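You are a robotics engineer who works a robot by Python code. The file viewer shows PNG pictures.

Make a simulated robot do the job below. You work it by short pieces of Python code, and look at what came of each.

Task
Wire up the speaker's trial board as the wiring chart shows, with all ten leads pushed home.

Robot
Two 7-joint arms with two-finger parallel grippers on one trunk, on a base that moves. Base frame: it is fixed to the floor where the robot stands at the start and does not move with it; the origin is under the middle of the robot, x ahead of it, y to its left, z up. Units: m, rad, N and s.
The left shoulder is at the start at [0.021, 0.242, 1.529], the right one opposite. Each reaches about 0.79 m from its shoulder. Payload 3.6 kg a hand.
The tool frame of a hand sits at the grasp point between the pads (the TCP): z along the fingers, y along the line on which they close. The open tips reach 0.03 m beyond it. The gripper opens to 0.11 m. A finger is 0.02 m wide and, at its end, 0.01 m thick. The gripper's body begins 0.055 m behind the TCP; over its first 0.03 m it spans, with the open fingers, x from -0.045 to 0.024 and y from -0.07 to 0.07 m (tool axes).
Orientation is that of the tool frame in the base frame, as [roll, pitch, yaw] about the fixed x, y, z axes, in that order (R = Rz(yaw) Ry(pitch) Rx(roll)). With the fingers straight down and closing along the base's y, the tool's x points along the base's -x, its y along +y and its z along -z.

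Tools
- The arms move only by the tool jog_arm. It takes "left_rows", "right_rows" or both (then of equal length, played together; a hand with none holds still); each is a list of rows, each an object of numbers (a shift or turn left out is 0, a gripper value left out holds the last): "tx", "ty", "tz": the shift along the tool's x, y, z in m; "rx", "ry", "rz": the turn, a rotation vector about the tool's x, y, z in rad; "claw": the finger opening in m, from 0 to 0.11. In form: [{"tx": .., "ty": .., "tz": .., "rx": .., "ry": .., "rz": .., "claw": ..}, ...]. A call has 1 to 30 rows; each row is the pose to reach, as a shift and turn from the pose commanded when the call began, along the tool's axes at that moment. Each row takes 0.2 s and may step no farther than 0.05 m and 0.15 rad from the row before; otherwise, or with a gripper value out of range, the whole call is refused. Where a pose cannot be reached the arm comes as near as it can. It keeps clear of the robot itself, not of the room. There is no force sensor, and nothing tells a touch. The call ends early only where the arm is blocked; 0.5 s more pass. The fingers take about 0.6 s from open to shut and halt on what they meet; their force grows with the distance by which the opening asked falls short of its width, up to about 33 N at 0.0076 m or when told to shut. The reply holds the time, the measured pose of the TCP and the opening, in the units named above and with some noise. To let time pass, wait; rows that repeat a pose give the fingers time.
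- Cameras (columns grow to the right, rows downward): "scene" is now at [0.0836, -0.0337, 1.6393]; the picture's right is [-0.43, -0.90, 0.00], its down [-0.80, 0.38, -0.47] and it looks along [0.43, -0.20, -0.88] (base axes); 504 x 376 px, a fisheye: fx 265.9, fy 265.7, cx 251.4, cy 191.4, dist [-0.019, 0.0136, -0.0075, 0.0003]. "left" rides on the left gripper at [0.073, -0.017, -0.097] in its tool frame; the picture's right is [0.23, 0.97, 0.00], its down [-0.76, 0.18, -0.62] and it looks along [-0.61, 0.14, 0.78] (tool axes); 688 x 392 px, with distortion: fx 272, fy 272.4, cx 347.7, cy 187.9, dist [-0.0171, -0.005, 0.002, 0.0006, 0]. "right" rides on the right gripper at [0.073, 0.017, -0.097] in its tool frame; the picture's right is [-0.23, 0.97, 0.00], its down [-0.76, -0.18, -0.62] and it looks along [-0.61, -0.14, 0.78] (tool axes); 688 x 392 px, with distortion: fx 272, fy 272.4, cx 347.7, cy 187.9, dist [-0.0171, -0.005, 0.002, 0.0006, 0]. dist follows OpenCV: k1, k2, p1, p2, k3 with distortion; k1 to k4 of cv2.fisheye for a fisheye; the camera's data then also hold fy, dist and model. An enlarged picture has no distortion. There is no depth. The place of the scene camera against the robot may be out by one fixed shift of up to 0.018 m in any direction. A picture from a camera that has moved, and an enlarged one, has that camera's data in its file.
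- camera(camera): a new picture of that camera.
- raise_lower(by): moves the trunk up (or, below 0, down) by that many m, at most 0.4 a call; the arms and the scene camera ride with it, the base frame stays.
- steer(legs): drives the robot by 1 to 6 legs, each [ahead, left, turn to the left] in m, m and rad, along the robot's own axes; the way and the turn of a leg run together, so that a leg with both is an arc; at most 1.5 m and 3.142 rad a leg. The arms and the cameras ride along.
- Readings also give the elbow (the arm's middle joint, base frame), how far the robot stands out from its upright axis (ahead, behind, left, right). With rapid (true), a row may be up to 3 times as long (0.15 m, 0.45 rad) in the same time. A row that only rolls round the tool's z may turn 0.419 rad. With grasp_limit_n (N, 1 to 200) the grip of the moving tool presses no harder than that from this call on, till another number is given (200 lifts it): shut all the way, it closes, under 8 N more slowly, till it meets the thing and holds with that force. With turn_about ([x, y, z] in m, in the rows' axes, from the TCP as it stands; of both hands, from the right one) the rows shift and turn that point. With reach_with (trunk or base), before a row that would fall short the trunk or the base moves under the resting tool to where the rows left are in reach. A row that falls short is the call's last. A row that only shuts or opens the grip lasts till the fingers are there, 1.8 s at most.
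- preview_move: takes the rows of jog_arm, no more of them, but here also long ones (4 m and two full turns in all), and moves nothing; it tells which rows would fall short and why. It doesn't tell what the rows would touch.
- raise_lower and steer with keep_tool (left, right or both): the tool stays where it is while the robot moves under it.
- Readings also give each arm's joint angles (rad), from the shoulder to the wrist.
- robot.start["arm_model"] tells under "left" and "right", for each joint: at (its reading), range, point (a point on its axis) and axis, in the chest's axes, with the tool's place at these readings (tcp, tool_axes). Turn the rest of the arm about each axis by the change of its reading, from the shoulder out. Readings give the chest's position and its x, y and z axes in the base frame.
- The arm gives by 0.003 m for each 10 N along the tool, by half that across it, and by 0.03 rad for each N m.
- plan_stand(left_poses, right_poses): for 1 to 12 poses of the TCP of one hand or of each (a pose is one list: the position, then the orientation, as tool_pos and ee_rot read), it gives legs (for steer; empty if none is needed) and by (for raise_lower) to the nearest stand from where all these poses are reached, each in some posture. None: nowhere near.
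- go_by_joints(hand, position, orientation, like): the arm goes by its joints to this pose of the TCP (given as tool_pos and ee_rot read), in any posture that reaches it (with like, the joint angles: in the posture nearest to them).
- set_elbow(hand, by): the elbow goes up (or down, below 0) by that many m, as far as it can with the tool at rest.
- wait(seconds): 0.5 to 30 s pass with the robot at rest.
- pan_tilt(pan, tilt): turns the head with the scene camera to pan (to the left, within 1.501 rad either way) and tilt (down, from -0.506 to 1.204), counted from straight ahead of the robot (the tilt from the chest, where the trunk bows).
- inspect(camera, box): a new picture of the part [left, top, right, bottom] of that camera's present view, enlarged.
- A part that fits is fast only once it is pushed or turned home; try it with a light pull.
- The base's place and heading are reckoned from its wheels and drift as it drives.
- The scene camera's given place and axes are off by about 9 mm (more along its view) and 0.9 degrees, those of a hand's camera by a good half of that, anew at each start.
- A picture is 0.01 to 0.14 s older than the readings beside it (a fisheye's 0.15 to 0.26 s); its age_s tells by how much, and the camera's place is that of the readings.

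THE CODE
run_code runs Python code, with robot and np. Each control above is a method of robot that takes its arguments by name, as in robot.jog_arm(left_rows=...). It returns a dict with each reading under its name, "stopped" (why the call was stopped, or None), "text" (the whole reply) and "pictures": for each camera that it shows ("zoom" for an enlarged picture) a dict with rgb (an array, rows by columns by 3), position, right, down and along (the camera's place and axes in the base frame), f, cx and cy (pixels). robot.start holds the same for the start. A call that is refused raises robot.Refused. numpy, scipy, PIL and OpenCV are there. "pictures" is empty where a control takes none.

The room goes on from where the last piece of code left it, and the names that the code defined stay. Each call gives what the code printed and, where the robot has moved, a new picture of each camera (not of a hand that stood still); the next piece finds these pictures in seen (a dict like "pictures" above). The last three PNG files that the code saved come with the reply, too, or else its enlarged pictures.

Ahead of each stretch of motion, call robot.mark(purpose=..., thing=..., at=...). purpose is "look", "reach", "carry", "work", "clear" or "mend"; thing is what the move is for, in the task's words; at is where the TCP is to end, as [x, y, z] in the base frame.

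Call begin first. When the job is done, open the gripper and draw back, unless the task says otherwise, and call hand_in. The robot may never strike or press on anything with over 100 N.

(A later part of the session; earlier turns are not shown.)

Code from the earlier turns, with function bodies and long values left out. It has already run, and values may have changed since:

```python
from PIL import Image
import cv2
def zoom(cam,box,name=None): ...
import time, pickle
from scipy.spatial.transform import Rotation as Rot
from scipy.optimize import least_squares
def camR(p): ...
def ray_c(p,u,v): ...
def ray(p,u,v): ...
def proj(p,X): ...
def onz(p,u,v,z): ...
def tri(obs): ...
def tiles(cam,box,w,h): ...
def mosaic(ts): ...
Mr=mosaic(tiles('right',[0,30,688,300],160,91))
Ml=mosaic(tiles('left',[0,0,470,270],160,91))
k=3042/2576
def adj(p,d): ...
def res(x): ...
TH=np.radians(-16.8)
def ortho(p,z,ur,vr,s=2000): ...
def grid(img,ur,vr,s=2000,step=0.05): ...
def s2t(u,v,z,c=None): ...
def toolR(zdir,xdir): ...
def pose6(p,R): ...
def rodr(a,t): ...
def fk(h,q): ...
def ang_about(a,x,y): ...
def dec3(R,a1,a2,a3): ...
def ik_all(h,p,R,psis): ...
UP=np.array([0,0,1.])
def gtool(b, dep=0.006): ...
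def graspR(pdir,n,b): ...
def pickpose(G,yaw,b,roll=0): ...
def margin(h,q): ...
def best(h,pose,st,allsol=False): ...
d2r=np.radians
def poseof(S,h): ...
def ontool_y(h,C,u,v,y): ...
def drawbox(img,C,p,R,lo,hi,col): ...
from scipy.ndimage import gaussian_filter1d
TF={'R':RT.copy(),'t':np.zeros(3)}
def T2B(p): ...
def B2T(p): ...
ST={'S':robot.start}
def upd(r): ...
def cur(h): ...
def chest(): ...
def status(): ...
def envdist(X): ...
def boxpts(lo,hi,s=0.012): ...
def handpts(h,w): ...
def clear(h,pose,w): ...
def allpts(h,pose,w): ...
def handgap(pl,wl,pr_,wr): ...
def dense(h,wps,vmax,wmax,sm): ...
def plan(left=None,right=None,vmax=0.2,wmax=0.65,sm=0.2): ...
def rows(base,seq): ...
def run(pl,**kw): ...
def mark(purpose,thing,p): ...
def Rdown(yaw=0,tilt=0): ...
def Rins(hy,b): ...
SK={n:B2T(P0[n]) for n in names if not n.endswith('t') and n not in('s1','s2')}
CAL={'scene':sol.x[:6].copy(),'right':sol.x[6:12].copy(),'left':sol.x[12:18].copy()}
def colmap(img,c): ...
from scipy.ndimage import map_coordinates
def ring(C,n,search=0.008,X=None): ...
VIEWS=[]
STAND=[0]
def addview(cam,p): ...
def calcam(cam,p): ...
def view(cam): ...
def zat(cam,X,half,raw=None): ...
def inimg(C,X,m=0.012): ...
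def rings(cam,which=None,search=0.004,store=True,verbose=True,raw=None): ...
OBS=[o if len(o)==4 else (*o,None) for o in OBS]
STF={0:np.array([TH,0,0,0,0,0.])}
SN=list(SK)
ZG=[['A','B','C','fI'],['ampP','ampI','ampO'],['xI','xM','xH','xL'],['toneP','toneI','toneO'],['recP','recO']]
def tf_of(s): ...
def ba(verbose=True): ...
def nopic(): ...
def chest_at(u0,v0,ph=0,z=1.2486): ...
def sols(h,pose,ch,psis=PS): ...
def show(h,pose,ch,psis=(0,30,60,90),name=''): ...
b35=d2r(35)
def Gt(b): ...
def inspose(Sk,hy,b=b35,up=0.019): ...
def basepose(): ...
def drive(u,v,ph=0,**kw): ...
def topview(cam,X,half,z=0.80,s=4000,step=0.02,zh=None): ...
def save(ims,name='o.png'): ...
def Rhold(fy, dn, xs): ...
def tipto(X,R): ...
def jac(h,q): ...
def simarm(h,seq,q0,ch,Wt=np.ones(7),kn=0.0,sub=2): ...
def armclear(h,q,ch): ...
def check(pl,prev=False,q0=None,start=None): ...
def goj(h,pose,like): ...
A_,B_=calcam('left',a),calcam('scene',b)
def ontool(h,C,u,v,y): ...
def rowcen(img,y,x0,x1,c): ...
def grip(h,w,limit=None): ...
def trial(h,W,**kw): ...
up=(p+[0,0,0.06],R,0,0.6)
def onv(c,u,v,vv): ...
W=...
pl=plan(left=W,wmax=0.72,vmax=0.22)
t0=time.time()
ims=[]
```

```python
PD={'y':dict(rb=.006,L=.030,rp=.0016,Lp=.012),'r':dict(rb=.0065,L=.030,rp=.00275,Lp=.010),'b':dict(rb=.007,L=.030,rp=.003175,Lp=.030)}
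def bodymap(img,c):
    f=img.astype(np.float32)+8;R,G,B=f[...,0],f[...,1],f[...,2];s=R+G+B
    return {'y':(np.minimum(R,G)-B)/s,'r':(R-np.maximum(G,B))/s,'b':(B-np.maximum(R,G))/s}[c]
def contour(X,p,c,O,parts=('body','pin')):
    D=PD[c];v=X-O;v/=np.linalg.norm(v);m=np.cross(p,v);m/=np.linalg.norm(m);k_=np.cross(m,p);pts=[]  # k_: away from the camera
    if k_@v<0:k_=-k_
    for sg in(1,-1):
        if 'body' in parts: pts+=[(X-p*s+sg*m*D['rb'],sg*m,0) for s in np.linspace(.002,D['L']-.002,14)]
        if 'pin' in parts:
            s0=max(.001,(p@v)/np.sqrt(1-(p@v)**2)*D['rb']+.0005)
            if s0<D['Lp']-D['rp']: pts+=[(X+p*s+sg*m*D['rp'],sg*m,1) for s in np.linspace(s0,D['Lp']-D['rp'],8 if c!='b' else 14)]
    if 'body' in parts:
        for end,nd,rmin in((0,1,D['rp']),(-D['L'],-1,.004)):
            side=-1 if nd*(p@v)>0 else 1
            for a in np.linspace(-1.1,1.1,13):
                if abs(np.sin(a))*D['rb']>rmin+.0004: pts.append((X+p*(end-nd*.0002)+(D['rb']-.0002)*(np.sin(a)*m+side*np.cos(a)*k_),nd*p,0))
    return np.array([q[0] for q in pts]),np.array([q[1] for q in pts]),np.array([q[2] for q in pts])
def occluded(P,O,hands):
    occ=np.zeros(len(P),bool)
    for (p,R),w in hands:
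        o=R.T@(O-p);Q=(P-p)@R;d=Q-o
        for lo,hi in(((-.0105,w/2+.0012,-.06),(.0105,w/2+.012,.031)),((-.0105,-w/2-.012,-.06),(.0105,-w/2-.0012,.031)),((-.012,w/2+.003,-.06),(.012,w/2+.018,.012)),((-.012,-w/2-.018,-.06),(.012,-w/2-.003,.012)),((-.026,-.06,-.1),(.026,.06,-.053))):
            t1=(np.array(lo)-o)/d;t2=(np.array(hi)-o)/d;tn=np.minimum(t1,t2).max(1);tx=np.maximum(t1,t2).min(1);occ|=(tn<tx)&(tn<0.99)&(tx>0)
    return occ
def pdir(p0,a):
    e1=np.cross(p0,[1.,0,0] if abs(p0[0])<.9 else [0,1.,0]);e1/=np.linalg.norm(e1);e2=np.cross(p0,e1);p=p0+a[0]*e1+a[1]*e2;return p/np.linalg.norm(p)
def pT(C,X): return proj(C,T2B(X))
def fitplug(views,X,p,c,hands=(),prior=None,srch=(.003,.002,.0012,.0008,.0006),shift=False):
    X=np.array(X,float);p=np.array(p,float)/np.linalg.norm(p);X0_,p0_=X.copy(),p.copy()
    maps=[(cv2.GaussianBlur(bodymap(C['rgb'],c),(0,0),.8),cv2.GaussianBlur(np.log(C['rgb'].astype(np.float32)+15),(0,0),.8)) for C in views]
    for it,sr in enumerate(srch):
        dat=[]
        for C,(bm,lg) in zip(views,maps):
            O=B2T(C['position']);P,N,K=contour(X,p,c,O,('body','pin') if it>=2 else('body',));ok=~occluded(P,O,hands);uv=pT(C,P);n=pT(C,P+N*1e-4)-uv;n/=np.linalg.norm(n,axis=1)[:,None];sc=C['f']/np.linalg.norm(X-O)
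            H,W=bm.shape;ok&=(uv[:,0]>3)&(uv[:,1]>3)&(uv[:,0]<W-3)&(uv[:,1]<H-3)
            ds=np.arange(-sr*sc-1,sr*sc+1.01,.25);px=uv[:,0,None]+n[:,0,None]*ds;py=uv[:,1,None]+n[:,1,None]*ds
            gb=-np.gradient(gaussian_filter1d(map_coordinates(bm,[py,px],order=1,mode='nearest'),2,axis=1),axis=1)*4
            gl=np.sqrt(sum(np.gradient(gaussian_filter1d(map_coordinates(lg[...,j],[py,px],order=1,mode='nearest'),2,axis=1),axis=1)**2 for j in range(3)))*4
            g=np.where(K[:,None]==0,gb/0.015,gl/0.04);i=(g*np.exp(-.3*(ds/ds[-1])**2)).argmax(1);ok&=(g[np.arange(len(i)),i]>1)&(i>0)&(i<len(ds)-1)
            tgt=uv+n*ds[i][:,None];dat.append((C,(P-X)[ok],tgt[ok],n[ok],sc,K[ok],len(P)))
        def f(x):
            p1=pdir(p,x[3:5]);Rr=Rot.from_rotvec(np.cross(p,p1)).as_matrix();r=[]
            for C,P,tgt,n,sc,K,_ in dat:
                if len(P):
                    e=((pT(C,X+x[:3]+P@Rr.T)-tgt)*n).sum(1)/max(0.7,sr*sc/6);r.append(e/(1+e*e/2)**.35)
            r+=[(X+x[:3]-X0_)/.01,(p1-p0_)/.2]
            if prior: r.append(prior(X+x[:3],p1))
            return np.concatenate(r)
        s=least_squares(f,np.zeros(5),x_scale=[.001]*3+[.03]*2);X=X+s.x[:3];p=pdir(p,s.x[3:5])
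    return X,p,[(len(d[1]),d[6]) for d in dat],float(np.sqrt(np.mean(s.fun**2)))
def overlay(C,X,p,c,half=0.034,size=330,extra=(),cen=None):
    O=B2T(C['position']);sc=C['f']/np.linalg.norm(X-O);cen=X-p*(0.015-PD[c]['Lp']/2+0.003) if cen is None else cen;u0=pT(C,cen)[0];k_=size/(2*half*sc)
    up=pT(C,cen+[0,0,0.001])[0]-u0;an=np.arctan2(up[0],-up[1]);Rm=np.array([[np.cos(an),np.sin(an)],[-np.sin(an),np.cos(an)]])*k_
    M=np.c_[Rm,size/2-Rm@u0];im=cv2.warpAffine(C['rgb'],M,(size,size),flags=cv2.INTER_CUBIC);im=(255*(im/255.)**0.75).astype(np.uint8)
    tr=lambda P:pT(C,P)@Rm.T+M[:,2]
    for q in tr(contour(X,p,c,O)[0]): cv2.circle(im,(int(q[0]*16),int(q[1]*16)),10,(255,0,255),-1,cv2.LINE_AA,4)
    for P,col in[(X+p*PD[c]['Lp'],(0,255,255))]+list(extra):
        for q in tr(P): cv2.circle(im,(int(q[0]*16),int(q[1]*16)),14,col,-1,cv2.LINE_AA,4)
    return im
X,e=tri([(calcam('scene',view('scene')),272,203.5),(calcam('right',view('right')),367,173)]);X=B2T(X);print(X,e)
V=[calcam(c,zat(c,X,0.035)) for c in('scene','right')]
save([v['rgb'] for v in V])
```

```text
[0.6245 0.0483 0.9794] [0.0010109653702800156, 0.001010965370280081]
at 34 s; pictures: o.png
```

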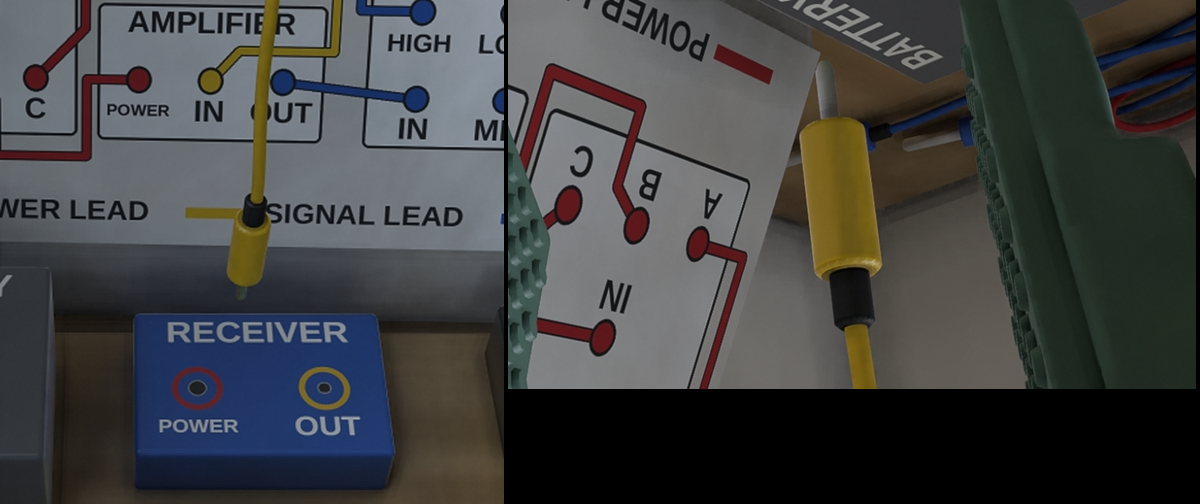

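```python
def shiftcam(C,du):
    q=dict(C);q['cx']=C['cx']+du[0];q['cy']=C['cy']+du[1];return q
def tri2(V,a,b):
    X,e=tri([(V[0],*a),(V[1],*b)]);return B2T(X),e[0]
def reconcile(V,X,uvs):  # shift each picture so that X projects on its picked pixel
    return [shiftcam(C,np.array(uv)-pT(C,X)[0]) for C,uv in zip(V,uvs)]
t_,e1=tri2(V,(241,299),(317,61));b_,e2=tri2(V,(255,200),(347,325));print(t_,b_,e1,e2,np.linalg.norm(t_-b_))
p_=(t_-b_)/np.linalg.norm(t_-b_);V2=reconcile(V,t_,[(241,299),(317,61)])
X,p,n,e=fitplug(V2,t_-p_*0.012,p_,'y');print(X,p,n,e)
save([overlay(C,X,p,'y',size=500) for C in V2])
```

```text
[0.6256 0.0487 0.9516] [0.6266 0.047  1.0026] 0.0006971886671707521 0.0007900009955331494 0.051083572653747536
[0.6263 0.0484 0.9652] [ 0.0033  0.0373 -0.9993] [(57, 58), (54, 58)] 0.9439892664135198
at 34 s; pictures: o.png
```

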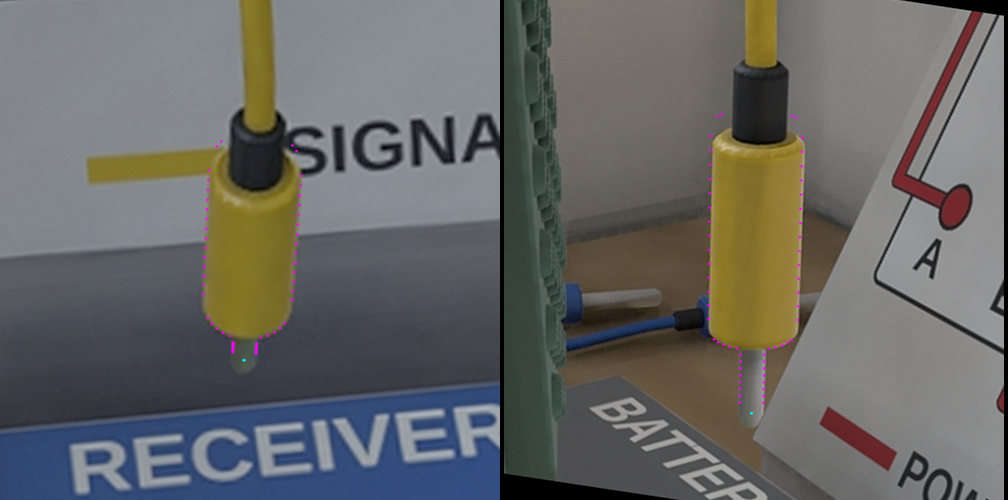

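```python
PD['y'].update(L=0.028,Lp=0.013)
X,p,n,e=fitplug(V2,X,p,'y');print(X,p,n,e)
GS=0.020
def grabpose(X,p,hy,b=b35):
    R=graspR(p,[np.cos(hy),np.sin(hy),0],b);return X-p*GS-R@Gt(b),R
def cat(a,b): return {h:a[h]+b[h] for h in a}
def closing(pl,h,ws):
    out={k_:list(v) for k_,v in pl.items()}
    for w in ws:
        for k_ in out: q=out[k_][-1];out[k_].append((q[0],q[1],w if k_==h else q[2]))
    return out
def grab(h,X,p,hy,c,via=(),w=0.036,go=True,b=b35):
    g=grabpose(X,p,hy,b);ap=g[1][:,2]*[1,1,0.4];ap/=np.linalg.norm(ap)
    pl=plan(**{h:list(via)+[(g[0]-ap*0.04,g[1],w),(g[0],g[1],w,0.6)]});pl=closing(pl,h,[0.024,0.014,0.0]);check(pl)
    if go:
        mark('reach',THING,g[0]);run(pl,grasp_limit_n=200)
        P,R=cur(h);HELD[h]=dict(X=R.T@(X-P)*[1,0,1],p=np.array([np.sin(b),0,np.cos(b)]),c=c)
HELD={};THING='yellow signal lead'
grab('right',X,p,d2r(-118),'y')
def held(h):
    P,R=cur(h);H=HELD[h];return P+R@H['X'],R@H['p']
Xh,ph=held('right');V=[calcam(c,zat(c,Xh,0.03)) for c in('scene','right')]
save([overlay(C,Xh,ph,'y',size=450) for C in V])
```

```text
[0.6263 0.0485 0.9651] [ 0.0034  0.0389 -0.9992] [(58, 58), (58, 58)] 0.9250249851026278
right 12 rows tip:0.103/bat@8 finger:0.123/bat@8 body:0.156/chart@11 cam:0.161/amp@7 wrist:0.207/chart@8 | arm (0.107, 'midc') margin 0.31 j4 err 0.0000 q [ 0.77  0.41 -0.74  1.93  1.45 -1.72  0.43] E [ 0.4  -0.27  1.03]
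gap between arms 0.164
right end err mm [-0.7  0.7  0.3] deg [-0.4   0.2  -0.21] w 0.0107
at 37 s; pictures: scene, right, o.png
```

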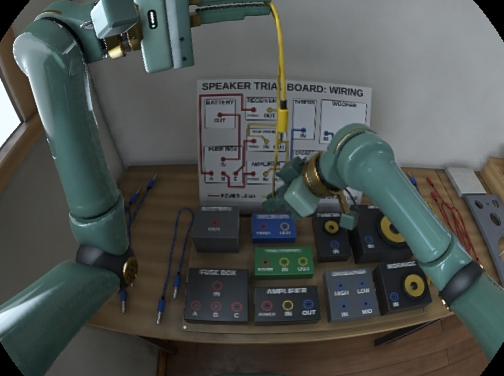

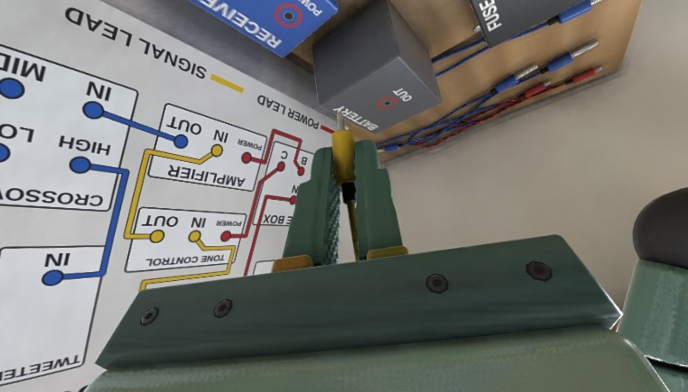

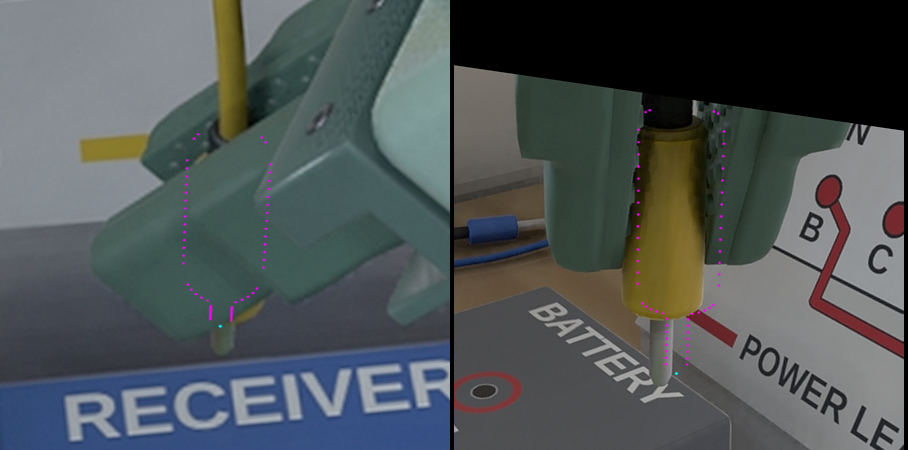

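```python
def crop(img,c,hw=30,k_=5):
    x,y=int(c[0]),int(c[1]);im=cv2.resize(img[y-hw:y+hw,x-hw:x+hw],None,fx=k_,fy=k_,interpolation=cv2.INTER_CUBIC);im=(255*(im/255.)**0.6).astype(np.uint8)
    cv2.drawMarker(im,(int((c[0]-x+hw+.5)*k_),int((c[1]-y+hw+.5)*k_)),(255,0,0),cv2.MARKER_CROSS,9,1);return im
cr=[(952*k,516*k),(1000*k,605*k),(1675*k,375*k),(1675*k,490*k)];cl=[(1082,487),(1088,640),(2003,688),(1938,810)]
Image.fromarray(np.concatenate([np.concatenate([crop(Mr['rgb'],c) for c in cr],1),np.concatenate([crop(Ml['rgb'],c) for c in cl],1)],0)).save('o.png')
```

```text
at 37 s; pictures: o.png
```

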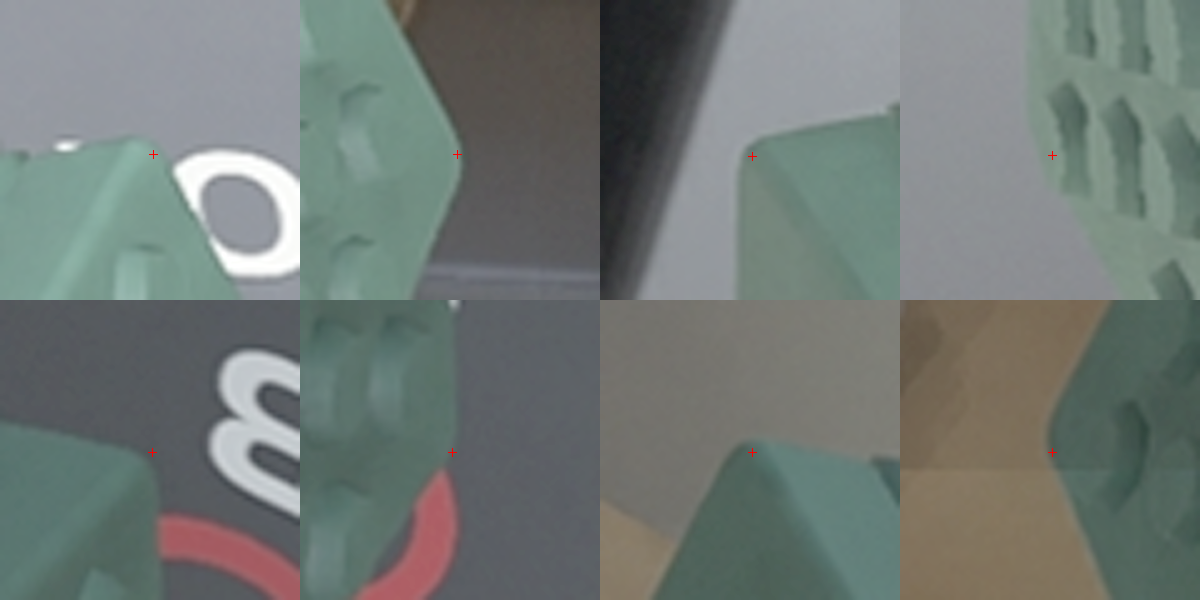

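```python
MS={'left':[],'right':[]}
for i in range(3):
    r=upd(robot.wait(seconds=0.5))
    for h in('left','right'):
        v=view(h);p_,R_=poseof(r,h);MS[h].append(np.r_[R_.T@(v['position']-p_),Rot.from_matrix(R_.T@camR(v)).as_rotvec()]);print(h,p_,v['position'],v['along'],MS[h][-1])
for h,M in(('right',Mr),('left',Ml)):
    p_,R_=poseof(robot.start,h);MS[h].append(np.r_[R_.T@(M['position']-p_),Rot.from_matrix(R_.T@camR(M)).as_rotvec()]);print(h,MS[h][-1])
nopic()
```

```text
left [ 0.5991 -0.0812  1.3339] [0.5213 0.0131 1.3509] [ 0.649  -0.7471 -0.1435] [ 0.0724 -0.0165 -0.0986 -0.5641 -0.4508  1.2863]
right [ 0.6026 -0.1432  1.0008] [ 0.5094 -0.2122  1.0353] [ 0.7728  0.5762 -0.2663] [ 0.0716  0.0175 -0.0959 -0.4793 -0.6044  1.7238]
left [ 0.5991 -0.0812  1.3339] [0.5213 0.0131 1.3509] [ 0.649  -0.7471 -0.1435] [ 0.0724 -0.0165 -0.0986 -0.5641 -0.4508  1.2863]
right [ 0.6026 -0.1432  1.0008] [ 0.5094 -0.2122  1.0353] [ 0.7728  0.5761 -0.2663] [ 0.0716  0.0175 -0.0959 -0.4793 -0.6044  1.7239]
left [ 0.5991 -0.0812  1.3339] [0.5213 0.0131 1.3509] [ 0.649  -0.7472 -0.1435] [ 0.0724 -0.0165 -0.0986 -0.564  -0.4508  1.2863]
right [ 0.6026 -0.1432  1.0007] [ 0.5093 -0.2122  1.0353] [ 0.7728  0.5761 -0.2663] [ 0.0716  0.0176 -0.096  -0.4793 -0.6044  1.7239]
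right [ 0.0728  0.0173 -0.0969 -0.4782 -0.6035  1.7251]
left [ 0.0733 -0.0175 -0.0979 -0.566  -0.4501  1.2879]
at 39 s; pictures: scene, n.png
```

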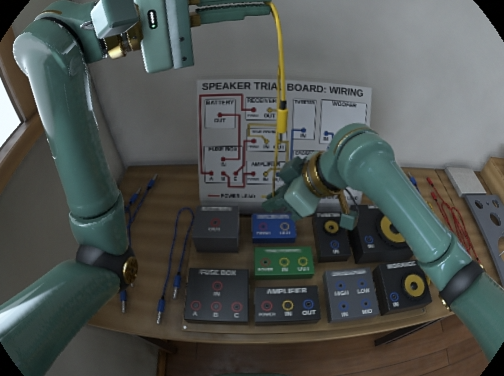

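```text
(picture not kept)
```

```python
MT={h:(np.array([0.073,0.017*s,-0.097]),Rot.from_rotvec((MS[h][0][3:]+MS[h][-1][3:])/2).as_matrix()) for h,s in(('left',-1),('right',1))}
FO=[]  # (cam, ray, sx, sy, w)
for h,M,cs,ds in(('right',Mr,cr,[(-2.1,-4.3),(1.4,1.7),(-2.5,-2.9),(-4.9,-4.1)]),('left',Ml,cl,[(1.1,1.1),(1.3,-2.5),(-1.5,-3.3),(-1.9,-3.1)])):
    for c_,d_,(sx,sy) in zip(cs,ds,[(1,-1),(-1,-1),(1,1),(-1,1)]): FO.append((h,ray_c(M,c_[0]+d_[0],c_[1]+d_[1]),sx,sy,0.1099))
FO+=[('left',ray_c(A_,299,87),1,-1,0.0202),('left',ray_c(A_,473,126),1,1,0.0202)]
FG=np.array([0.01,0.001,0.03]);VS=np.array([.0003]*3+[.0008]*3)
def ba(verbose=True,vs=None):
    vs=VS if vs is None else vs
    cams=['scene','right','left'];sts=sorted(STF);nv=len(VIEWS)
    vi=np.array([o[0] for o in OBS]);li=np.array([SN.index(o[1]) for o in OBS]);D=np.array([o[2] for o in OBS])
    ci=np.array([cams.index(v['cam']) for v in VIEWS]);si=np.array([sts.index(v['stand']) for v in VIEWS]);VP=np.array([v['pos'] for v in VIEWS]);VR=np.array([v['R'] for v in VIEWS])
    sig=np.array([[.006]*3+[.009]*3,[.003]*3+[.005]*3,[.003]*3+[.005]*3]);vsa=np.array([vs*(2 if v['cam']=='scene' else 1) for v in VIEWS])
    n0=21;n2=n0+3*len(SN);n3=n2+6*len(sts);SK0=np.array([SK[n] for n in SN])
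    def f(x):
        c=x[:18].reshape(3,6);fg=x[18:21];X=x[n0:n2].reshape(-1,3);s=x[n2:n3].reshape(-1,6);dv=x[n3:].reshape(-1,6);d=c[ci]+dv
        P=VP+np.einsum('nij,nj->ni',VR,d[:,:3]);R=VR@Rot.from_rotvec(d[:,3:]).as_matrix();SR=Rot.from_euler('ZYX',s[:,[0,5,4]]).as_matrix()
        Xb=np.einsum('nij,nj->ni',SR[si[vi]],X[li])+s[si[vi],1:4];q=np.einsum('nji,nj->ni',R[vi],Xb-P[vi]);dist=np.linalg.norm(q,axis=1)
        e=(q/dist[:,None]-D)/(0.00008+0.00002/dist[:,None]);e=e/(1+(e**2).sum(1,keepdims=True)/9)**0.25
        r=[e.ravel(),(c/sig).ravel(),(dv/vsa).ravel(),(s[0,:3]-[TH,0,0])/1e-5,s[:,3]/0.0002,s[:,4:].ravel()/0.0003,(fg-[.01,.001,.03])/[.0005,.0007,.0005]]
        for g in ZG: z=X[[SN.index(n) for n in g],2];r.append((z-z.mean())/0.00005)
        r.append((X-SK0).ravel()/0.05)
        E={h:(MT[h][0]+MT[h][1]@c[cams.index(h),:3],MT[h][1]@Rot.from_rotvec(c[cams.index(h),3:]).as_matrix()) for h in MT}
        for h,d_,sx,sy,w in FO:
            q=E[h][1].T@(np.array([sx*fg[0],sy*(w/2+fg[1]),fg[2]])-E[h][0]);r.append((q/np.linalg.norm(q)-d_)/0.002)
        return np.concatenate(r)
    x0=np.r_[np.concatenate([CAL[c] for c in cams]),FG,SK0.ravel(),np.concatenate([STF[s] for s in sts]),np.concatenate([v.get('d',np.zeros(6)) for v in VIEWS])]
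    s=least_squares(f,x0,x_scale=0.001,max_nfev=25);x=s.x;FG[:]=x[18:21]
    for i,c in enumerate(cams): CAL[c]=x[6*i:6*i+6]
    for i,n in enumerate(SN): SK[n]=x[n0+3*i:n0+3*i+3]
    for i,k_ in enumerate(sts): STF[k_]=x[n2+6*i:n2+6*i+6]
    for i,v in enumerate(VIEWS): v['d']=x[n3+6*i:n3+6*i+6]
    TF['R'],TF['t']=tf_of(STF[STAND[0]])
    if verbose:
        print('rms',np.sqrt(np.mean(s.fun[:3*len(OBS)]**2)).round(2),'fingers',np.sqrt(np.mean(s.fun[-3*len(FO):]**2)).round(2),FG,{c:(CAL[c]*1000).round(1).tolist() for c in cams},'stand',STF[STAND[0]])
        if verbose>1: print([(v['cam'],(v['d']*1000).round(1).tolist()) for v in VIEWS])
rings('right',['bat','recP','fI'],0.006)
ba(2,VS/30);ba(2);print({n:SK[n].round(4).tolist() for n in SN});nopic()
```

```text
right {'bat': (0.4, 0.1), 'recP': (0.3, 0.5)}
rms 2.31 fingers 2.1 [0.0101 0.0015 0.0313] {'scene': [-5.5, -1.6, 4.4, 0.6, -0.0, -7.9], 'right': [-1.3, -5.0, -4.7, 3.1, 16.9, -14.3], 'left': [3.8, 3.3, 4.8, 6.3, 1.0, -3.0]} stand [-0.2944 -0.0033 -0.0026  0.0003 -0.0006 -0.0003]
[('scene', [0.0, 0.0, -0.0, -0.0, 0.0, 0.0]), ('right', [-0.0, 0.0, 0.0, -0.0, -0.0, -0.0]), ('left', [0.0, -0.0, -0.0, 0.0, 0.0, 0.0]), ('scene', [0.0, 0.0, 0.0, -0.0, 0.1, 0.0]), ('left', [0.0, 0.0, 0.0, -0.0, 0.0, -0.0]), ('right', [0.0, 0.0, 0.0, -0.0, 0.0, 0.0]), ('scene', [0.0, -0.1, 0.0, 0.2, 0.2, 0.1]), ('right', [0.0, -0.0, 0.0, 0.0, 0.0, 0.0]), ('left', [0.0, 0.0, 0.0, -0.0, 0.0, -0.0]), ('scene', [-0.1, 0.1, -0.0, -0.4, -0.6, -0.0]), ('right', [-0.0, 0.0, 0.0, -0.0, -0.1, -0.0]), ('scene', [0.1, -0.1, 0.0, 0.2, 0.4, -0.1]), ('left', [-0.0, -0.0, -0.0, 0.0, -0.0, 0.0]), ('right', [0.0, -0.0, -0.0, 0.0, 0.0, 0.0]), ('right', [0.0, -0.0, -0.0, 0.0, 0.0, 0.0])]
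rms 0.51 fingers 0.35 [0.0097 0.0009 0.0296] {'scene': [-5.6, -4.6, 6.8, -1.8, 2.1, -1.3], 'right': [-0.4, -4.1, -4.3, 4.0, 7.6, -11.9], 'left': [3.9, 3.9, 6.1, 3.7, -8.0, -2.1]} stand [-0.2936 -0.0018  0.0004  0.      0.0001 -0.0001]
[('scene', [0.3, 0.1, -0.4, 0.3, 0.1, 0.1]), ('right', [-0.1, 0.2, 0.5, -0.6, -0.2, -1.0]), ('left', [0.2, -0.6, 0.0, 0.8, -0.0, 0.6]), ('scene', [0.1, -0.6, -0.1, -0.4, 0.3, 0.0]), ('left', [0.1, -0.2, -0.1, 0.9, 0.1, 0.5]), ('right', [0.2, 0.1, -0.2, 0.3, 0.6, 0.3]), ('scene', [-0.3, -0.1, -0.2, 0.6, 1.3, -0.2]), ('right', [0.1, -0.2, 0.1, -0.4, -0.1, 0.3]), ('left', [-0.1, 0.9, 0.1, -1.4, -0.7, -1.2]), ('scene', [-1.6, 0.7, -0.5, -0.3, -1.5, -1.0]), ('right', [0.3, 0.2, 0.4, -0.6, 0.4, -0.9]), ('scene', [1.5, -0.1, 1.3, -0.1, -0.1, 1.0]), ('left', [0.3, -0.0, 0.3, -0.2, 1.0, 0.0]), ('right', [-0.0, -0.1, -0.3, 1.0, -0.6, 1.2]), ('right', [-0.1, 0.1, -0.7, 0.3, 0.4, -0.3])]
{'A': [0.4634, 0.198, 0.8465], 'B': [0.4636, 0.156, 0.8464], 'C': [0.4639, 0.114, 0.8465], 'ampI': [0.4645, 0.012, 0.8545], 'ampO': [0.4647, -0.03, 0.8544], 'ampP': [0.4642, 0.0541, 0.8545], 'mid': [0.4598, -0.2261, 0.8585], 'recP': [0.6643, 0.0572, 0.8426], 'toneI': [0.5686, 0.0126, 0.8445], 'toneO': [0.5689, -0.0294, 0.8445], 'toneP': [0.5683, 0.0546, 0.8445], 'tw': [0.6073, -0.1093, 0.8486], 'xH': [0.5053, -0.1078, 0.8445], 'xI': [0.4572, -0.1081, 0.8445], 'xL': [0.5055, -0.1599, 0.8445], 'xM': [0.4574, -0.1601, 0.8445], 'fI': [0.5097, 0.1563, 0.8465], 'recO': [0.6647, 0.0051, 0.8426], 'bat': [0.6477, 0.1671, 0.8826], 'woo': [0.6017, -0.1873, 0.8747]}
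at 39 s; pictures: n.png
```

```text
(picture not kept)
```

```python
def Ecam(h): return MT[h][0]+MT[h][1]@CAL[h][:3],MT[h][1]@Rot.from_rotvec(CAL[h][3:]).as_matrix()
def toolfrom(h,C):
    e,Re=Ecam(h);R=TF['R'].T@camR(C)@Re.T;return B2T(C['position'])-R@e,R
def inhand(h,show=True):
    H=HELD[h];Xh,ph=held(h);C=calcam(h,zat(h,Xh-ph*0.004,0.032));P,R=toolfrom(h,C);w=ST['S'][h+'_grip_width']
    pri=lambda X,p:np.array([(R[:,1]@(X-P))/0.0004,(R[:,1]@p)/0.005])
    X,p,n,e=fitplug([C],P+R@H['X'],R@H['p'],H['c'],[((P,R),w)],pri);H['X'],H['p']=R.T@(X-P),R.T@p
    print('in hand',H['X'],H['p'],'b %.1f'%np.degrees(np.arctan2(H['p'][0],H['p'][2])),n,round(e,2));return overlay(C,X,p,H['c'])
print(HELD);im=inhand('right')
def plugpose(h,Xs,hy):
    H=HELD[h];p=H['p'];n=np.array([1.,0,0]);n-=p*(n@p);n/=np.linalg.norm(n);hh=np.array([np.cos(hy),np.sin(hy),0])
    R=np.c_[-UP,hh,np.cross(-UP,hh)]@np.c_[p,n,np.cross(p,n)].T;return np.array(Xs)-R@H['X'],R
hv=plugpose('right',SK['recO']+[0,0,0.013+0.006],d2r(-118))
pl=plan(left=[(*tipto([0.62,0.12,1.17],Rhold(d2r(-70),0,-1)),0)],right=[(hv[0]+[0,0,0.03],hv[1],0),(*hv,0,0.5)],vmax=0.16);check(pl)
mark('carry',THING+' to RECEIVER OUT',hv[0]);run(pl)
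Xh,ph=held('right');V=[calcam(c,zat(c,Xh,0.03)) for c in('scene','right')]
save([im]+[overlay(C,Xh,ph,'y',size=450,extra=[(SK['recO'],(0,255,0))],cen=Xh) for C in V])
```

```text
{'right': {'X': array([ 0.0116, -0.    ,  0.0356]), 'p': array([0.5736, 0.    , 0.8192]), 'c': 'y'}}
in hand [ 0.0123 -0.0001  0.0359] [0.606  0.0006 0.7955] b 37.3 [(46, 58)] 0.95
left 10 rows tip:0.240/chart@9 finger:0.241/chart@9 body:0.212/chart@9 cam:0.236/sill@9 wrist:0.105/sill@9 | arm (0.108, 'sill') margin 0.31 j2 err 0.0000 q [ 0.47 -0.08  0.06  2.09  1.8  -1.73  1.42] E [0.34 0.3  0.97]
right 10 rows tip:0.026/rec@9 finger:0.043/rec@9 body:0.071/chart@8 cam:0.063/tw@9 wrist:0.115/woo@9 | arm (0.094, 'midc') margin 0.59 j4 err 0.0000 q [ 0.62  0.41 -0.67  1.64  1.32 -1.43 -0.03] E [ 0.37 -0.27  1.  ]
gap between arms 0.162
left end err mm [ 1.4 -0.9  1. ] deg [ 0.12  0.05 -0.05] w 0.0037
right end err mm [ 1.2 -1.   0.6] deg [0.3  0.22 0.09] w 0.0106
at 41 s; pictures: scene, right, left, o.png
```

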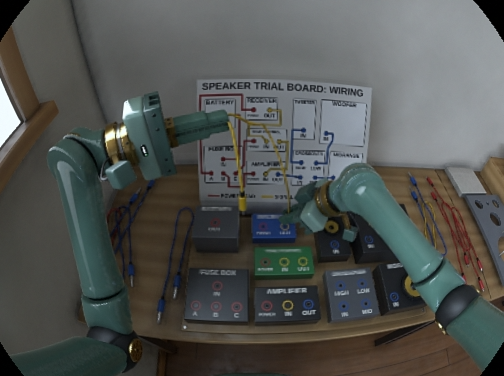

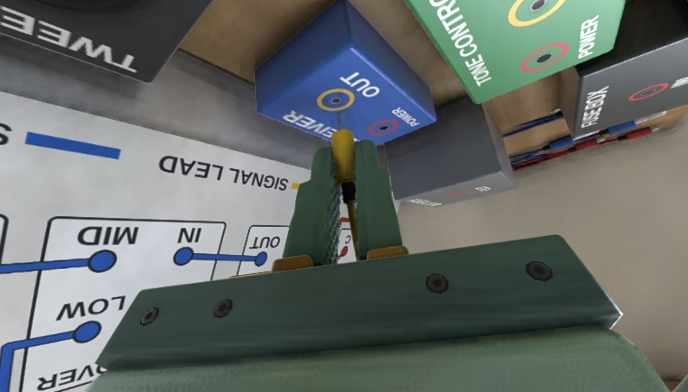

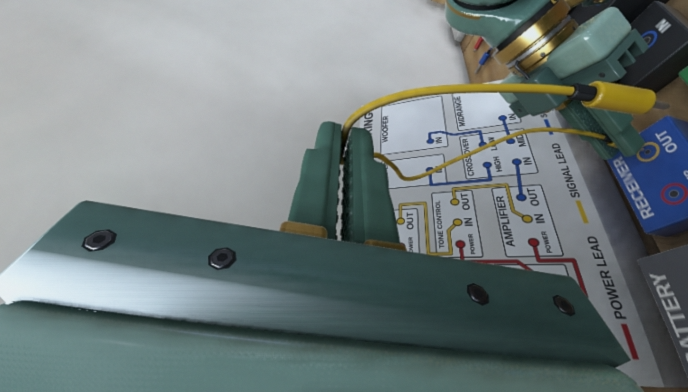

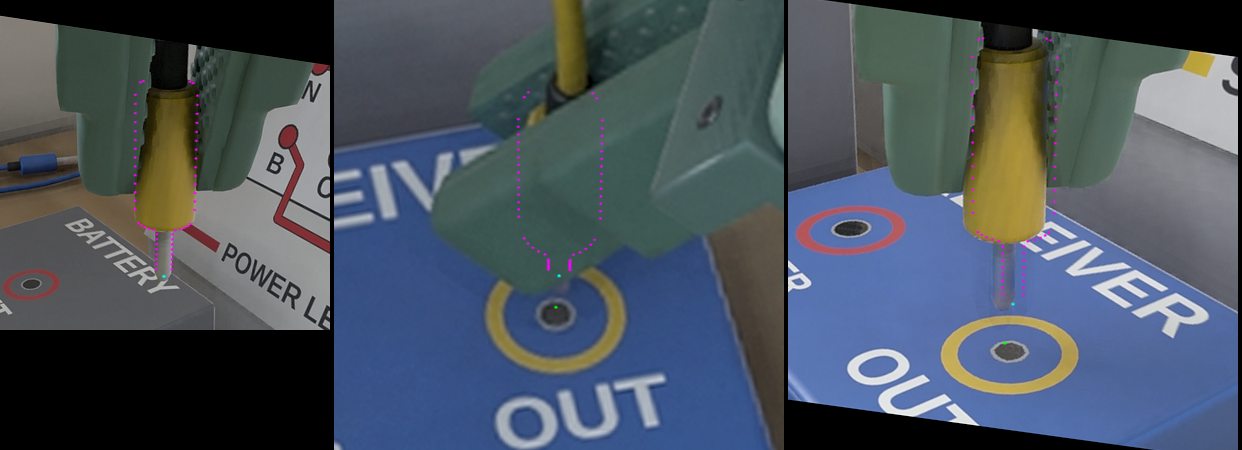

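```python
print('ring mean radius',np.median([o[3] for o in OBS if o[3] and VIEWS[o[0]]['cam']!='scene']))
RM=0.00926
for c_ in PD: PD[c_].update(ro=0.0037,Lo=0.010)
_contour=contour
def contour(X,p,c,O,parts=('body','pin')):
    P,N,K=_contour(X,p,c,O,parts);D=PD[c]
    if 'pin' in parts:
        v=X-O;v/=np.linalg.norm(v);m=np.cross(p,v);m/=np.linalg.norm(m);s=np.linspace(D['L']+.003,D['L']+D['Lo']-.001,5)
        t=np.linspace(-1.2,1.2,7);e=p-v*(p@v);e/=np.linalg.norm(e);nt=np.outer(np.sin(t),m)+np.outer(np.cos(t),e)
        P=np.r_[P,X-np.outer(s,p)+m*D['ro'],X-np.outer(s,p)-m*D['ro'],X+p*(D['Lp']-D['rp'])+D['rp']*nt];N=np.r_[N,[m]*5,[-m]*5,nt];K=np.r_[K,[1]*17]
    return P,N,K
def anchored(cam,n,cen,half=0.032,search=0.004):
    z=zat(cam,cen,half)
    if z is None: return None
    C=calcam(cam,z);o=ring(C,n,search)
    if not o or o['good']<0.3: print(cam,'no ring',o and o['good']);return None
    O=B2T(C['position']);Y=o['X']
    if cam!='scene' and o['good']>0.6: Y=O+(Y-O)*RM/o['rad'].mean()
    d=SK[n]-Y;C['position']=C['position']+TF['R']@d;C['cam']=cam
    print(cam,'ring %.2f'%o['good'],'shift mm',(d*1000).round(1),end='; ');return C
def measure(h,n,cams=None,save_=True,srch=(.002,.0012,.001,.0007,.0005)):
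    H=HELD[h];Xh,ph=held(h);cen=(Xh-ph*0.02+SK[n])/2
    V=[C for C in[anchored(c,n,cen,0.03+PD[H['c']]['Lp']*0.35) for c in(cams or[h,'scene'])] if C];P,R=toolfrom(h,V[0]);w=ST['S'][h+'_grip_width']
    pri=lambda X,p:np.array([(R[:,1]@(X-P))/0.0005,(R[:,1]@p)/0.006])
    X1,p1,n1,e1=fitplug(V[:1],P+R@H['X'],R@H['p'],H['c'],[((P,R),w)],pri,srch)
    X,p,n_,e=fitplug(V,X1,p1,H['c'],[((P,R),w)],pri,(.001,.001,.001,.0007,.0005)) if len(V)>1 else (X1,p1,n1,e1)
    Lp=PD[H['c']]['Lp'];print('\n hand only tip',((X1+p1*Lp-SK[n])*1000).round(2),'| all tip',((X+p*Lp-SK[n])*1000).round(2),'shoulder',((X-SK[n])*1000).round(2),'p',p.round(3),n_,round(e,2),'inhand',R.T@(X-P),'b %.1f'%np.degrees(np.arctan2(R[:,0]@p,R[:,2]@p)))
    if save_: save([overlay(C,X,p,H['c'],half=0.026+Lp*0.35,size=420,extra=[(SK[n],(0,255,0))],cen=cen) for C in V])
    return X,p,P,R,V
m=measure('right','recO',['right','scene','left'])
```

```text
ring mean radius 0.009244733012864072
right ring 1.00 shift mm [-0.5  0.6  1.5]; scene ring 0.77 shift mm [ 1.4 -0.4  0. ]; left ring 0.84 shift mm [-0.7  2.5  2.3]; 
 hand only tip [-1.33 -0.27  8.02] | all tip [-1.51 -0.52  8.26] shoulder [-1.15 -0.08 21.25] p [-0.028 -0.035 -0.999] [(55, 75), (5, 75), (12, 75)] 0.91 inhand [0.0132 0.0002 0.0346] b 39.9
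at 41 s; pictures: o.png
```

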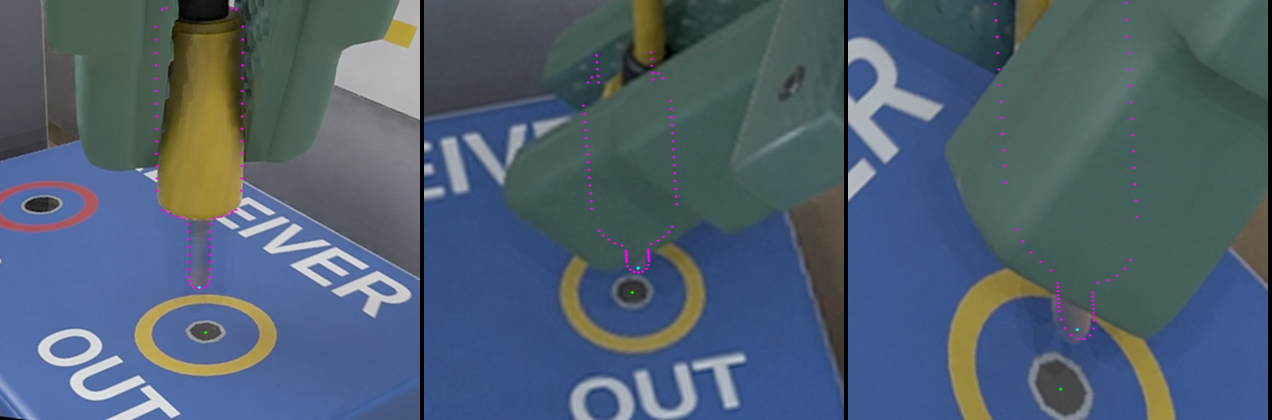

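```python
def contour(X,p,D,O):
    v=X-O;v=v/np.linalg.norm(v);m=np.cross(p,v);m/=np.linalg.norm(m);k_=np.cross(m,p);cs=p@v
    if k_@v<0:k_=-k_
    P=[];N=[];K=[];ch=D.get('ch',.0004)
    def add(a,n,k): P.append(a);N.append(np.broadcast_to(n,a.shape));K.append(np.full(len(a),k))
    s0=min(max(.001,cs/np.sqrt(1-cs**2)*D['rb']+.0006),D['Lp']-D['rp']-.0005)
    for sg in(1,-1):
        add(X-np.outer(np.linspace(.0015,D['L']-.0015,16),p)+sg*m*D['rb'],sg*m,0)
        add(X+np.outer(np.linspace(s0,D['Lp']-D['rp']*1.3,10),p)+sg*m*D['rp'],sg*m,1)
        add(X-np.outer(np.linspace(D['L']+.003,D['L']+D['Lo']-.0012,6),p)+sg*m*D['ro'],sg*m,2)
    for end,nd,a0 in((0,1,np.arcsin((D['rp']+.0005)/D['rb'])),(-D['L'],-1,np.arcsin((D['ro']+.0003)/D['rb']))):
        side=-1 if nd*cs>0 else 1;a=np.linspace(a0,1.05,4);a=np.r_[a,-a];rad=np.outer(np.sin(a),m)+side*np.outer(np.cos(a),k_)
        tg=np.outer(np.cos(a),m)-side*np.outer(np.sin(a),k_);n=np.cross(tg,v);n*=np.sign(n@(nd*p))[:,None];n/=np.linalg.norm(n,axis=1)[:,None]
        add(X+p*(end-nd*ch)+(D['rb']-ch)*rad+n*ch,n,3)
    t=np.linspace(-.9,.9,5);e=p-v*cs;e/=np.linalg.norm(e);nt=np.outer(np.sin(t),m)+np.outer(np.cos(t),e);add(X+p*(D['Lp']-D['rp'])+D['rp']*nt,nt,4)
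    return np.concatenate(P),np.concatenate(N),np.concatenate(K)
def occluded(P,O,hands,K=None):
    occ=np.zeros(len(P),bool)
    for (p,R),w in hands:
        o=R.T@(O-p);Q=(P-p)@R;d=Q-o
        for lo,hi in(((-.0097,w/2+.0003,-.06),(.0097,w/2+.0095,.0297)),((-.0097,-w/2-.0095,-.06),(.0097,-w/2-.0003,.0297)),((-.0105,w/2+.004,-.06),(.0105,w/2+.016,.012)),((-.0105,-w/2-.016,-.06),(.0105,-w/2-.004,.012)),((-.025,-.058,-.1),(.025,.058,-.054))):
            t1=(np.array(lo)-o)/d;t2=(np.array(hi)-o)/d;tn=np.minimum(t1,t2).max(1);tx=np.maximum(t1,t2).min(1);occ|=(tn<tx)&(tn<1.0)&(tx>0)
        if K is not None: occ|=(K==0)&(np.abs(Q[:,0])<.011)&(Q[:,2]<.031)&(np.abs(Q[:,1])<.01)
    return occ
def fitplug(views,X,p,c,hands=(),prior=None,srch=(.003,.002,.0012,.0008,.0006),free=(),allfrom=2):
    X=np.array(X,float);p=np.array(p,float)/np.linalg.norm(p);X0_,p0_=X.copy(),p.copy();D=dict(PD[c])
    maps=[(cv2.GaussianBlur(bodymap(C['rgb'],c),(0,0),.7),cv2.GaussianBlur(np.log(C['rgb'].astype(np.float32)+15),(0,0),.7)) for C in views]
    for it,sr in enumerate(srch):
        dat=[]
        for C,(bm,lg) in zip(views,maps):
            O=B2T(C['position']);P,N,K=contour(X,p,D,O);ok=~occluded(P,O,hands,K);isb=(K==0)|(K==3)
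            if it<allfrom: ok&=isb
            uv=pT(C,P);n=pT(C,P+N*1e-4)-uv;n/=np.linalg.norm(n,axis=1)[:,None];sc=C['f']/np.linalg.norm(X-O)
            H,W=bm.shape;ok&=(uv[:,0]>3)&(uv[:,1]>3)&(uv[:,0]<W-3)&(uv[:,1]<H-3)
            ds=np.arange(-sr*sc-1,sr*sc+1.01,.25);px=uv[:,0,None]+n[:,0,None]*ds;py=uv[:,1,None]+n[:,1,None]*ds
            G=lambda im:np.gradient(gaussian_filter1d(map_coordinates(im,[py,px],order=1,mode='nearest'),2,axis=1),axis=1)*4
            gb=-G(bm);gs=[G(lg[...,j]) for j in range(3)];gl=np.sqrt(sum(g*g for g in gs));gk=sum(gs)/1.7
            g=np.where(isb[:,None],gb/0.015,np.where((K==2)[:,None],gk/0.04,gl/0.035));i=(g*np.exp(-.3*(ds/ds[-1])**2)).argmax(1);ok&=(g[np.arange(len(i)),i]>1)&(i>0)&(i<len(ds)-1)
            dat.append((C,O,ok,(uv+n*ds[i][:,None])[ok],n[ok],sc))
        fr=free if it>=2 else ()
        def f(x):
            p1=pdir(p,x[3:5]);r=[];D1=dict(D)
            for j,k_ in enumerate(fr): D1[k_]+=x[5+j]
            for C,O,ok,tgt,n,sc in dat:
                if ok.any():
                    e=((pT(C,contour(X+x[:3],p1,D1,O)[0][ok])-tgt)*n).sum(1)/max(0.7,sr*sc/6);r.append(e/(1+e*e/2)**.35)
            r+=[(X+x[:3]-X0_)/.01,(p1-p0_)/.2,x[5:]/.003]
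            if prior: r.append(prior(X+x[:3],p1))
            return np.concatenate(r)
        s=least_squares(f,np.zeros(5+len(fr)),x_scale=[.001]*3+[.03]*2+[.001]*len(fr),max_nfev=15);X=X+s.x[:3];p=pdir(p,s.x[3:5])
        for j,k_ in enumerate(fr): D[k_]+=s.x[5+j]
    if free: print({k_:round(D[k_]*1000,2) for k_ in free})
    return X,p,[int(d[2].sum()) for d in dat],float(np.sqrt(np.mean(s.fun**2)))
def overlay(C,X,p,c,half=0.034,size=330,extra=(),cen=None):
    O=B2T(C['position']);sc=C['f']/np.linalg.norm(X-O);cen=X-p*(0.018-PD[c]['Lp']/2) if cen is None else cen;u0=pT(C,cen)[0];k_=size/(2*half*sc)
    up=pT(C,cen+[0,0,0.001])[0]-u0;an=np.arctan2(up[0],-up[1]);Rm=np.array([[np.cos(an),np.sin(an)],[-np.sin(an),np.cos(an)]])*k_
    M=np.c_[Rm,size/2-Rm@u0];im=cv2.warpAffine(C['rgb'],M,(size,size),flags=cv2.INTER_CUBIC);im=(255*(im/255.)**0.75).astype(np.uint8)
    tr=lambda P:pT(C,P)@Rm.T+M[:,2]
    for q in tr(contour(X,p,PD[c],O)[0]): cv2.circle(im,(int(q[0]*16),int(q[1]*16)),8,(255,0,255),-1,cv2.LINE_AA,4)
    for P,col in list(extra):
        for q in tr(P): cv2.circle(im,(int(q[0]*16),int(q[1]*16)),14,col,-1,cv2.LINE_AA,4)
    return im
print(fitplug(V2,[0.6263,0.0485,0.9651],[0.0034,0.0389,-1],'y',free=('rb','L','rp','Lp','ro'),srch=(.002,.001,.001,.0008,.0006,.0005)))
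save([cv2.resize(V2[1]['rgb'][40:350,270:410],None,fx=2.5,fy=2.5,interpolation=cv2.INTER_CUBIC),overlay(V2[1],*fitplug(V2,[0.6263,0.0485,0.9651],[0.0034,0.0389,-1],'y')[:2],'y',0.028,775)])
```

```text
{'rb': np.float64(5.76), 'L': np.float64(27.57), 'rp': np.float64(1.78), 'Lp': np.float64(14.0), 'ro': np.float64(3.51)}
(array([0.6262, 0.0479, 0.9653]), array([-0.0079,  0.0396, -0.9992]), [85, 85], 0.5660702464508646)
at 41 s; pictures: o.png
```

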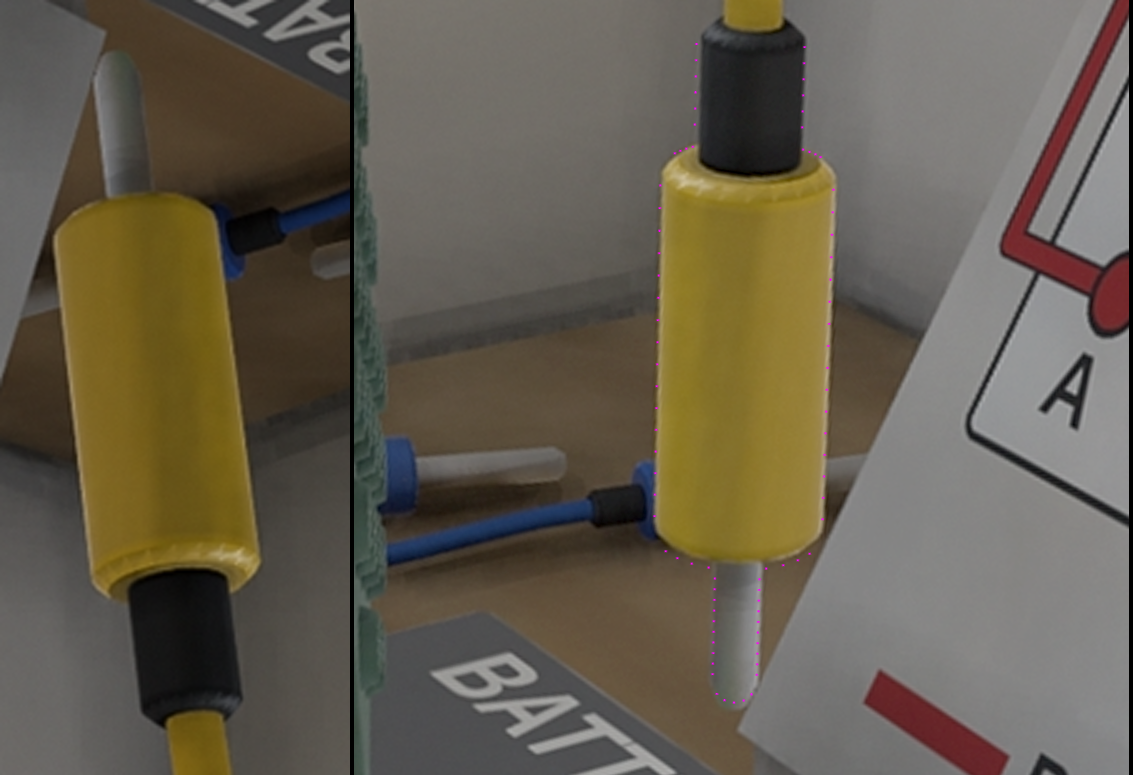

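```python
import inspect as _ins
def fitplug(views,X,p,c,hands=(),prior=None,srch=(.003,.002,.0012,.0008,.0006),free=(),allfrom=2):
    X=np.array(X,float);p=np.array(p,float)/np.linalg.norm(p);X0_,p0_=X.copy(),p.copy();D=dict(PD[c])
    maps=[(cv2.GaussianBlur(bodymap(C['rgb'],c),(0,0),.7),cv2.GaussianBlur(np.sqrt(C['rgb'].astype(np.float32)+10)/4.5,(0,0),.7)) for C in views]
    for it,sr in enumerate(srch):
        dat=[]
        for C,(bm,lg) in zip(views,maps):
            O=B2T(C['position']);P,N,K=contour(X,p,D,O);ok=~occluded(P,O,hands,K);isb=(K==0)|(K==3)
            if it<allfrom: ok&=isb
            uv=pT(C,P);n=pT(C,P+N*1e-4)-uv;n/=np.linalg.norm(n,axis=1)[:,None];sc=C['f']/np.linalg.norm(X-O)
            H,W=bm.shape;ok&=(uv[:,0]>3)&(uv[:,1]>3)&(uv[:,0]<W-3)&(uv[:,1]<H-3)
            ds=np.arange(-sr*sc-1,sr*sc+1.01,.25);px=uv[:,0,None]+n[:,0,None]*ds;py=uv[:,1,None]+n[:,1,None]*ds
            G=lambda im:np.gradient(gaussian_filter1d(map_coordinates(im,[py,px],order=1,mode='nearest'),2,axis=1),axis=1)*4
            gb=-G(bm);gs=[G(lg[...,j]) for j in range(3)];gl=np.sqrt(sum(g*g for g in gs));gk=sum(gs)/1.7
            gcol={'y':-(gs[0]+gs[1]),'r':-gs[0]*1.5,'b':-gs[2]*1.5}[c]
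            gbody=gb/0.015 if it<allfrom else np.maximum(gb,0)/0.04+gl/0.05
            g=np.where(isb[:,None],gbody,np.where((K==2)[:,None],gk/0.04,gl/0.035));i=(g*np.exp(-.3*(ds/ds[-1])**2)).argmax(1);ok&=(g[np.arange(len(i)),i]>1)&(i>0)&(i<len(ds)-1)
            dat.append((C,O,ok,(uv+n*ds[i][:,None])[ok],n[ok],sc))
        fr=free if it>=2 else ()
        def f(x):
            p1=pdir(p,x[3:5]);r=[];D1=dict(D)
            for j,k_ in enumerate(fr): D1[k_]+=x[5+j]
            for C,O,ok,tgt,n,sc in dat:
                if ok.any():
                    e=((pT(C,contour(X+x[:3],p1,D1,O)[0][ok])-tgt)*n).sum(1)/max(0.7,sr*sc/6,0.00013*sc);r.append(e/(1+e*e/2)**.35)
            r+=[(X+x[:3]-X0_)/.01,(p1-p0_)/.2,x[5:]/.003]
            if prior: r.append(prior(X+x[:3],p1))
            return np.concatenate(r)
        s=least_squares(f,np.zeros(5+len(fr)),x_scale=[.001]*3+[.03]*2+[.001]*len(fr),max_nfev=15);X=X+s.x[:3];p=pdir(p,s.x[3:5])
        for j,k_ in enumerate(fr): D[k_]+=s.x[5+j]
    if free: print({k_:round(float(D[k_])*1000,2) for k_ in free})
    return X,p,[int(d[2].sum()) for d in dat],float(np.sqrt(np.mean(s.fun**2)))
for c_ in PD: PD[c_].update(ch=.0012,ro=.0035)
PD['y'].update(rb=.00595,L=.028,rp=.0017,Lp=.0138)
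print(fitplug(V2,[0.6263,0.0485,0.9651],[0.0034,0.0389,-1],'y',free=('rb','L','rp','Lp','ro'),srch=(.002,.001,.001,.0008,.0006,.0005)))
RM=0.009245
def measure(h,n,cams=None,save_=True,srch=(.002,.0012,.001,.0007,.0005),V=None,bs=1.0):
    H=HELD[h];Xh,ph=held(h);cen=(Xh-ph*0.02+SK[n])/2;Lp=PD[H['c']]['Lp']
    V=V or [C for C in[anchored(c,n,cen,0.03+Lp*0.35) for c in(cams or[h,'scene'])] if C];P,R=toolfrom(h,V[0]);w=ST['S'][h+'_grip_width'];b0=H.get('b0',b35)
    pri=lambda X,p:np.array([(R[:,1]@(X-P))/0.0005,(R[:,1]@p)/0.006,(np.arctan2(R[:,0]@p,R[:,2]@p)-b0)/d2r(bs)])
    X1,p1,n1,e1=fitplug(V[:1],P+R@H['X'],R@H['p'],H['c'],[((P,R),w)],pri,srch)
    X,p,n_,e=fitplug(V,X1,p1,H['c'],[((P,R),w)],pri,(.0015,.001,.001,.0007,.0005),allfrom=0) if len(V)>1 else (X1,p1,n1,e1)
    print('\n hand only tip',((X1+p1*Lp-SK[n])*1000).round(2),'| all tip',((X+p*Lp-SK[n])*1000).round(2),'shoulder',((X-SK[n])*1000).round(2),'p',p.round(3),n_,round(e,2),'inhand',R.T@(X-P),'b %.1f'%np.degrees(np.arctan2(R[:,0]@p,R[:,2]@p)))
    if save_: save([overlay(C,X,p,H['c'],half=0.026+Lp*0.35,size=420,extra=[(SK[n],(0,255,0))],cen=cen) for C in V])
    return X,p,P,R,V
m=measure('right','recO',['right','scene','left'])
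```

```text
{'rb': 6.03, 'L': 27.87, 'rp': 1.75, 'Lp': 13.72, 'ro': 3.53}
(array([0.6263, 0.0479, 0.965 ]), array([-0.007 ,  0.0404, -0.9992]), [85, 85], 0.5072579880808648)
right ring 1.00 shift mm [-0.3  0.8  1.3]; scene ring 0.77 shift mm [ 1.4 -0.4  0. ]; left ring 0.84 shift mm [-0.4  2.2  1.8]; 
 hand only tip [1.32 3.55 5.44] | all tip [0.86 2.87 5.79] shoulder [ 1.01  2.7  19.59] p [-0.011  0.013 -1.   ] [47, 15, 32] 0.88 inhand [ 0.0116 -0.0004  0.0378] b 37.1
at 41 s; pictures: o.png
```

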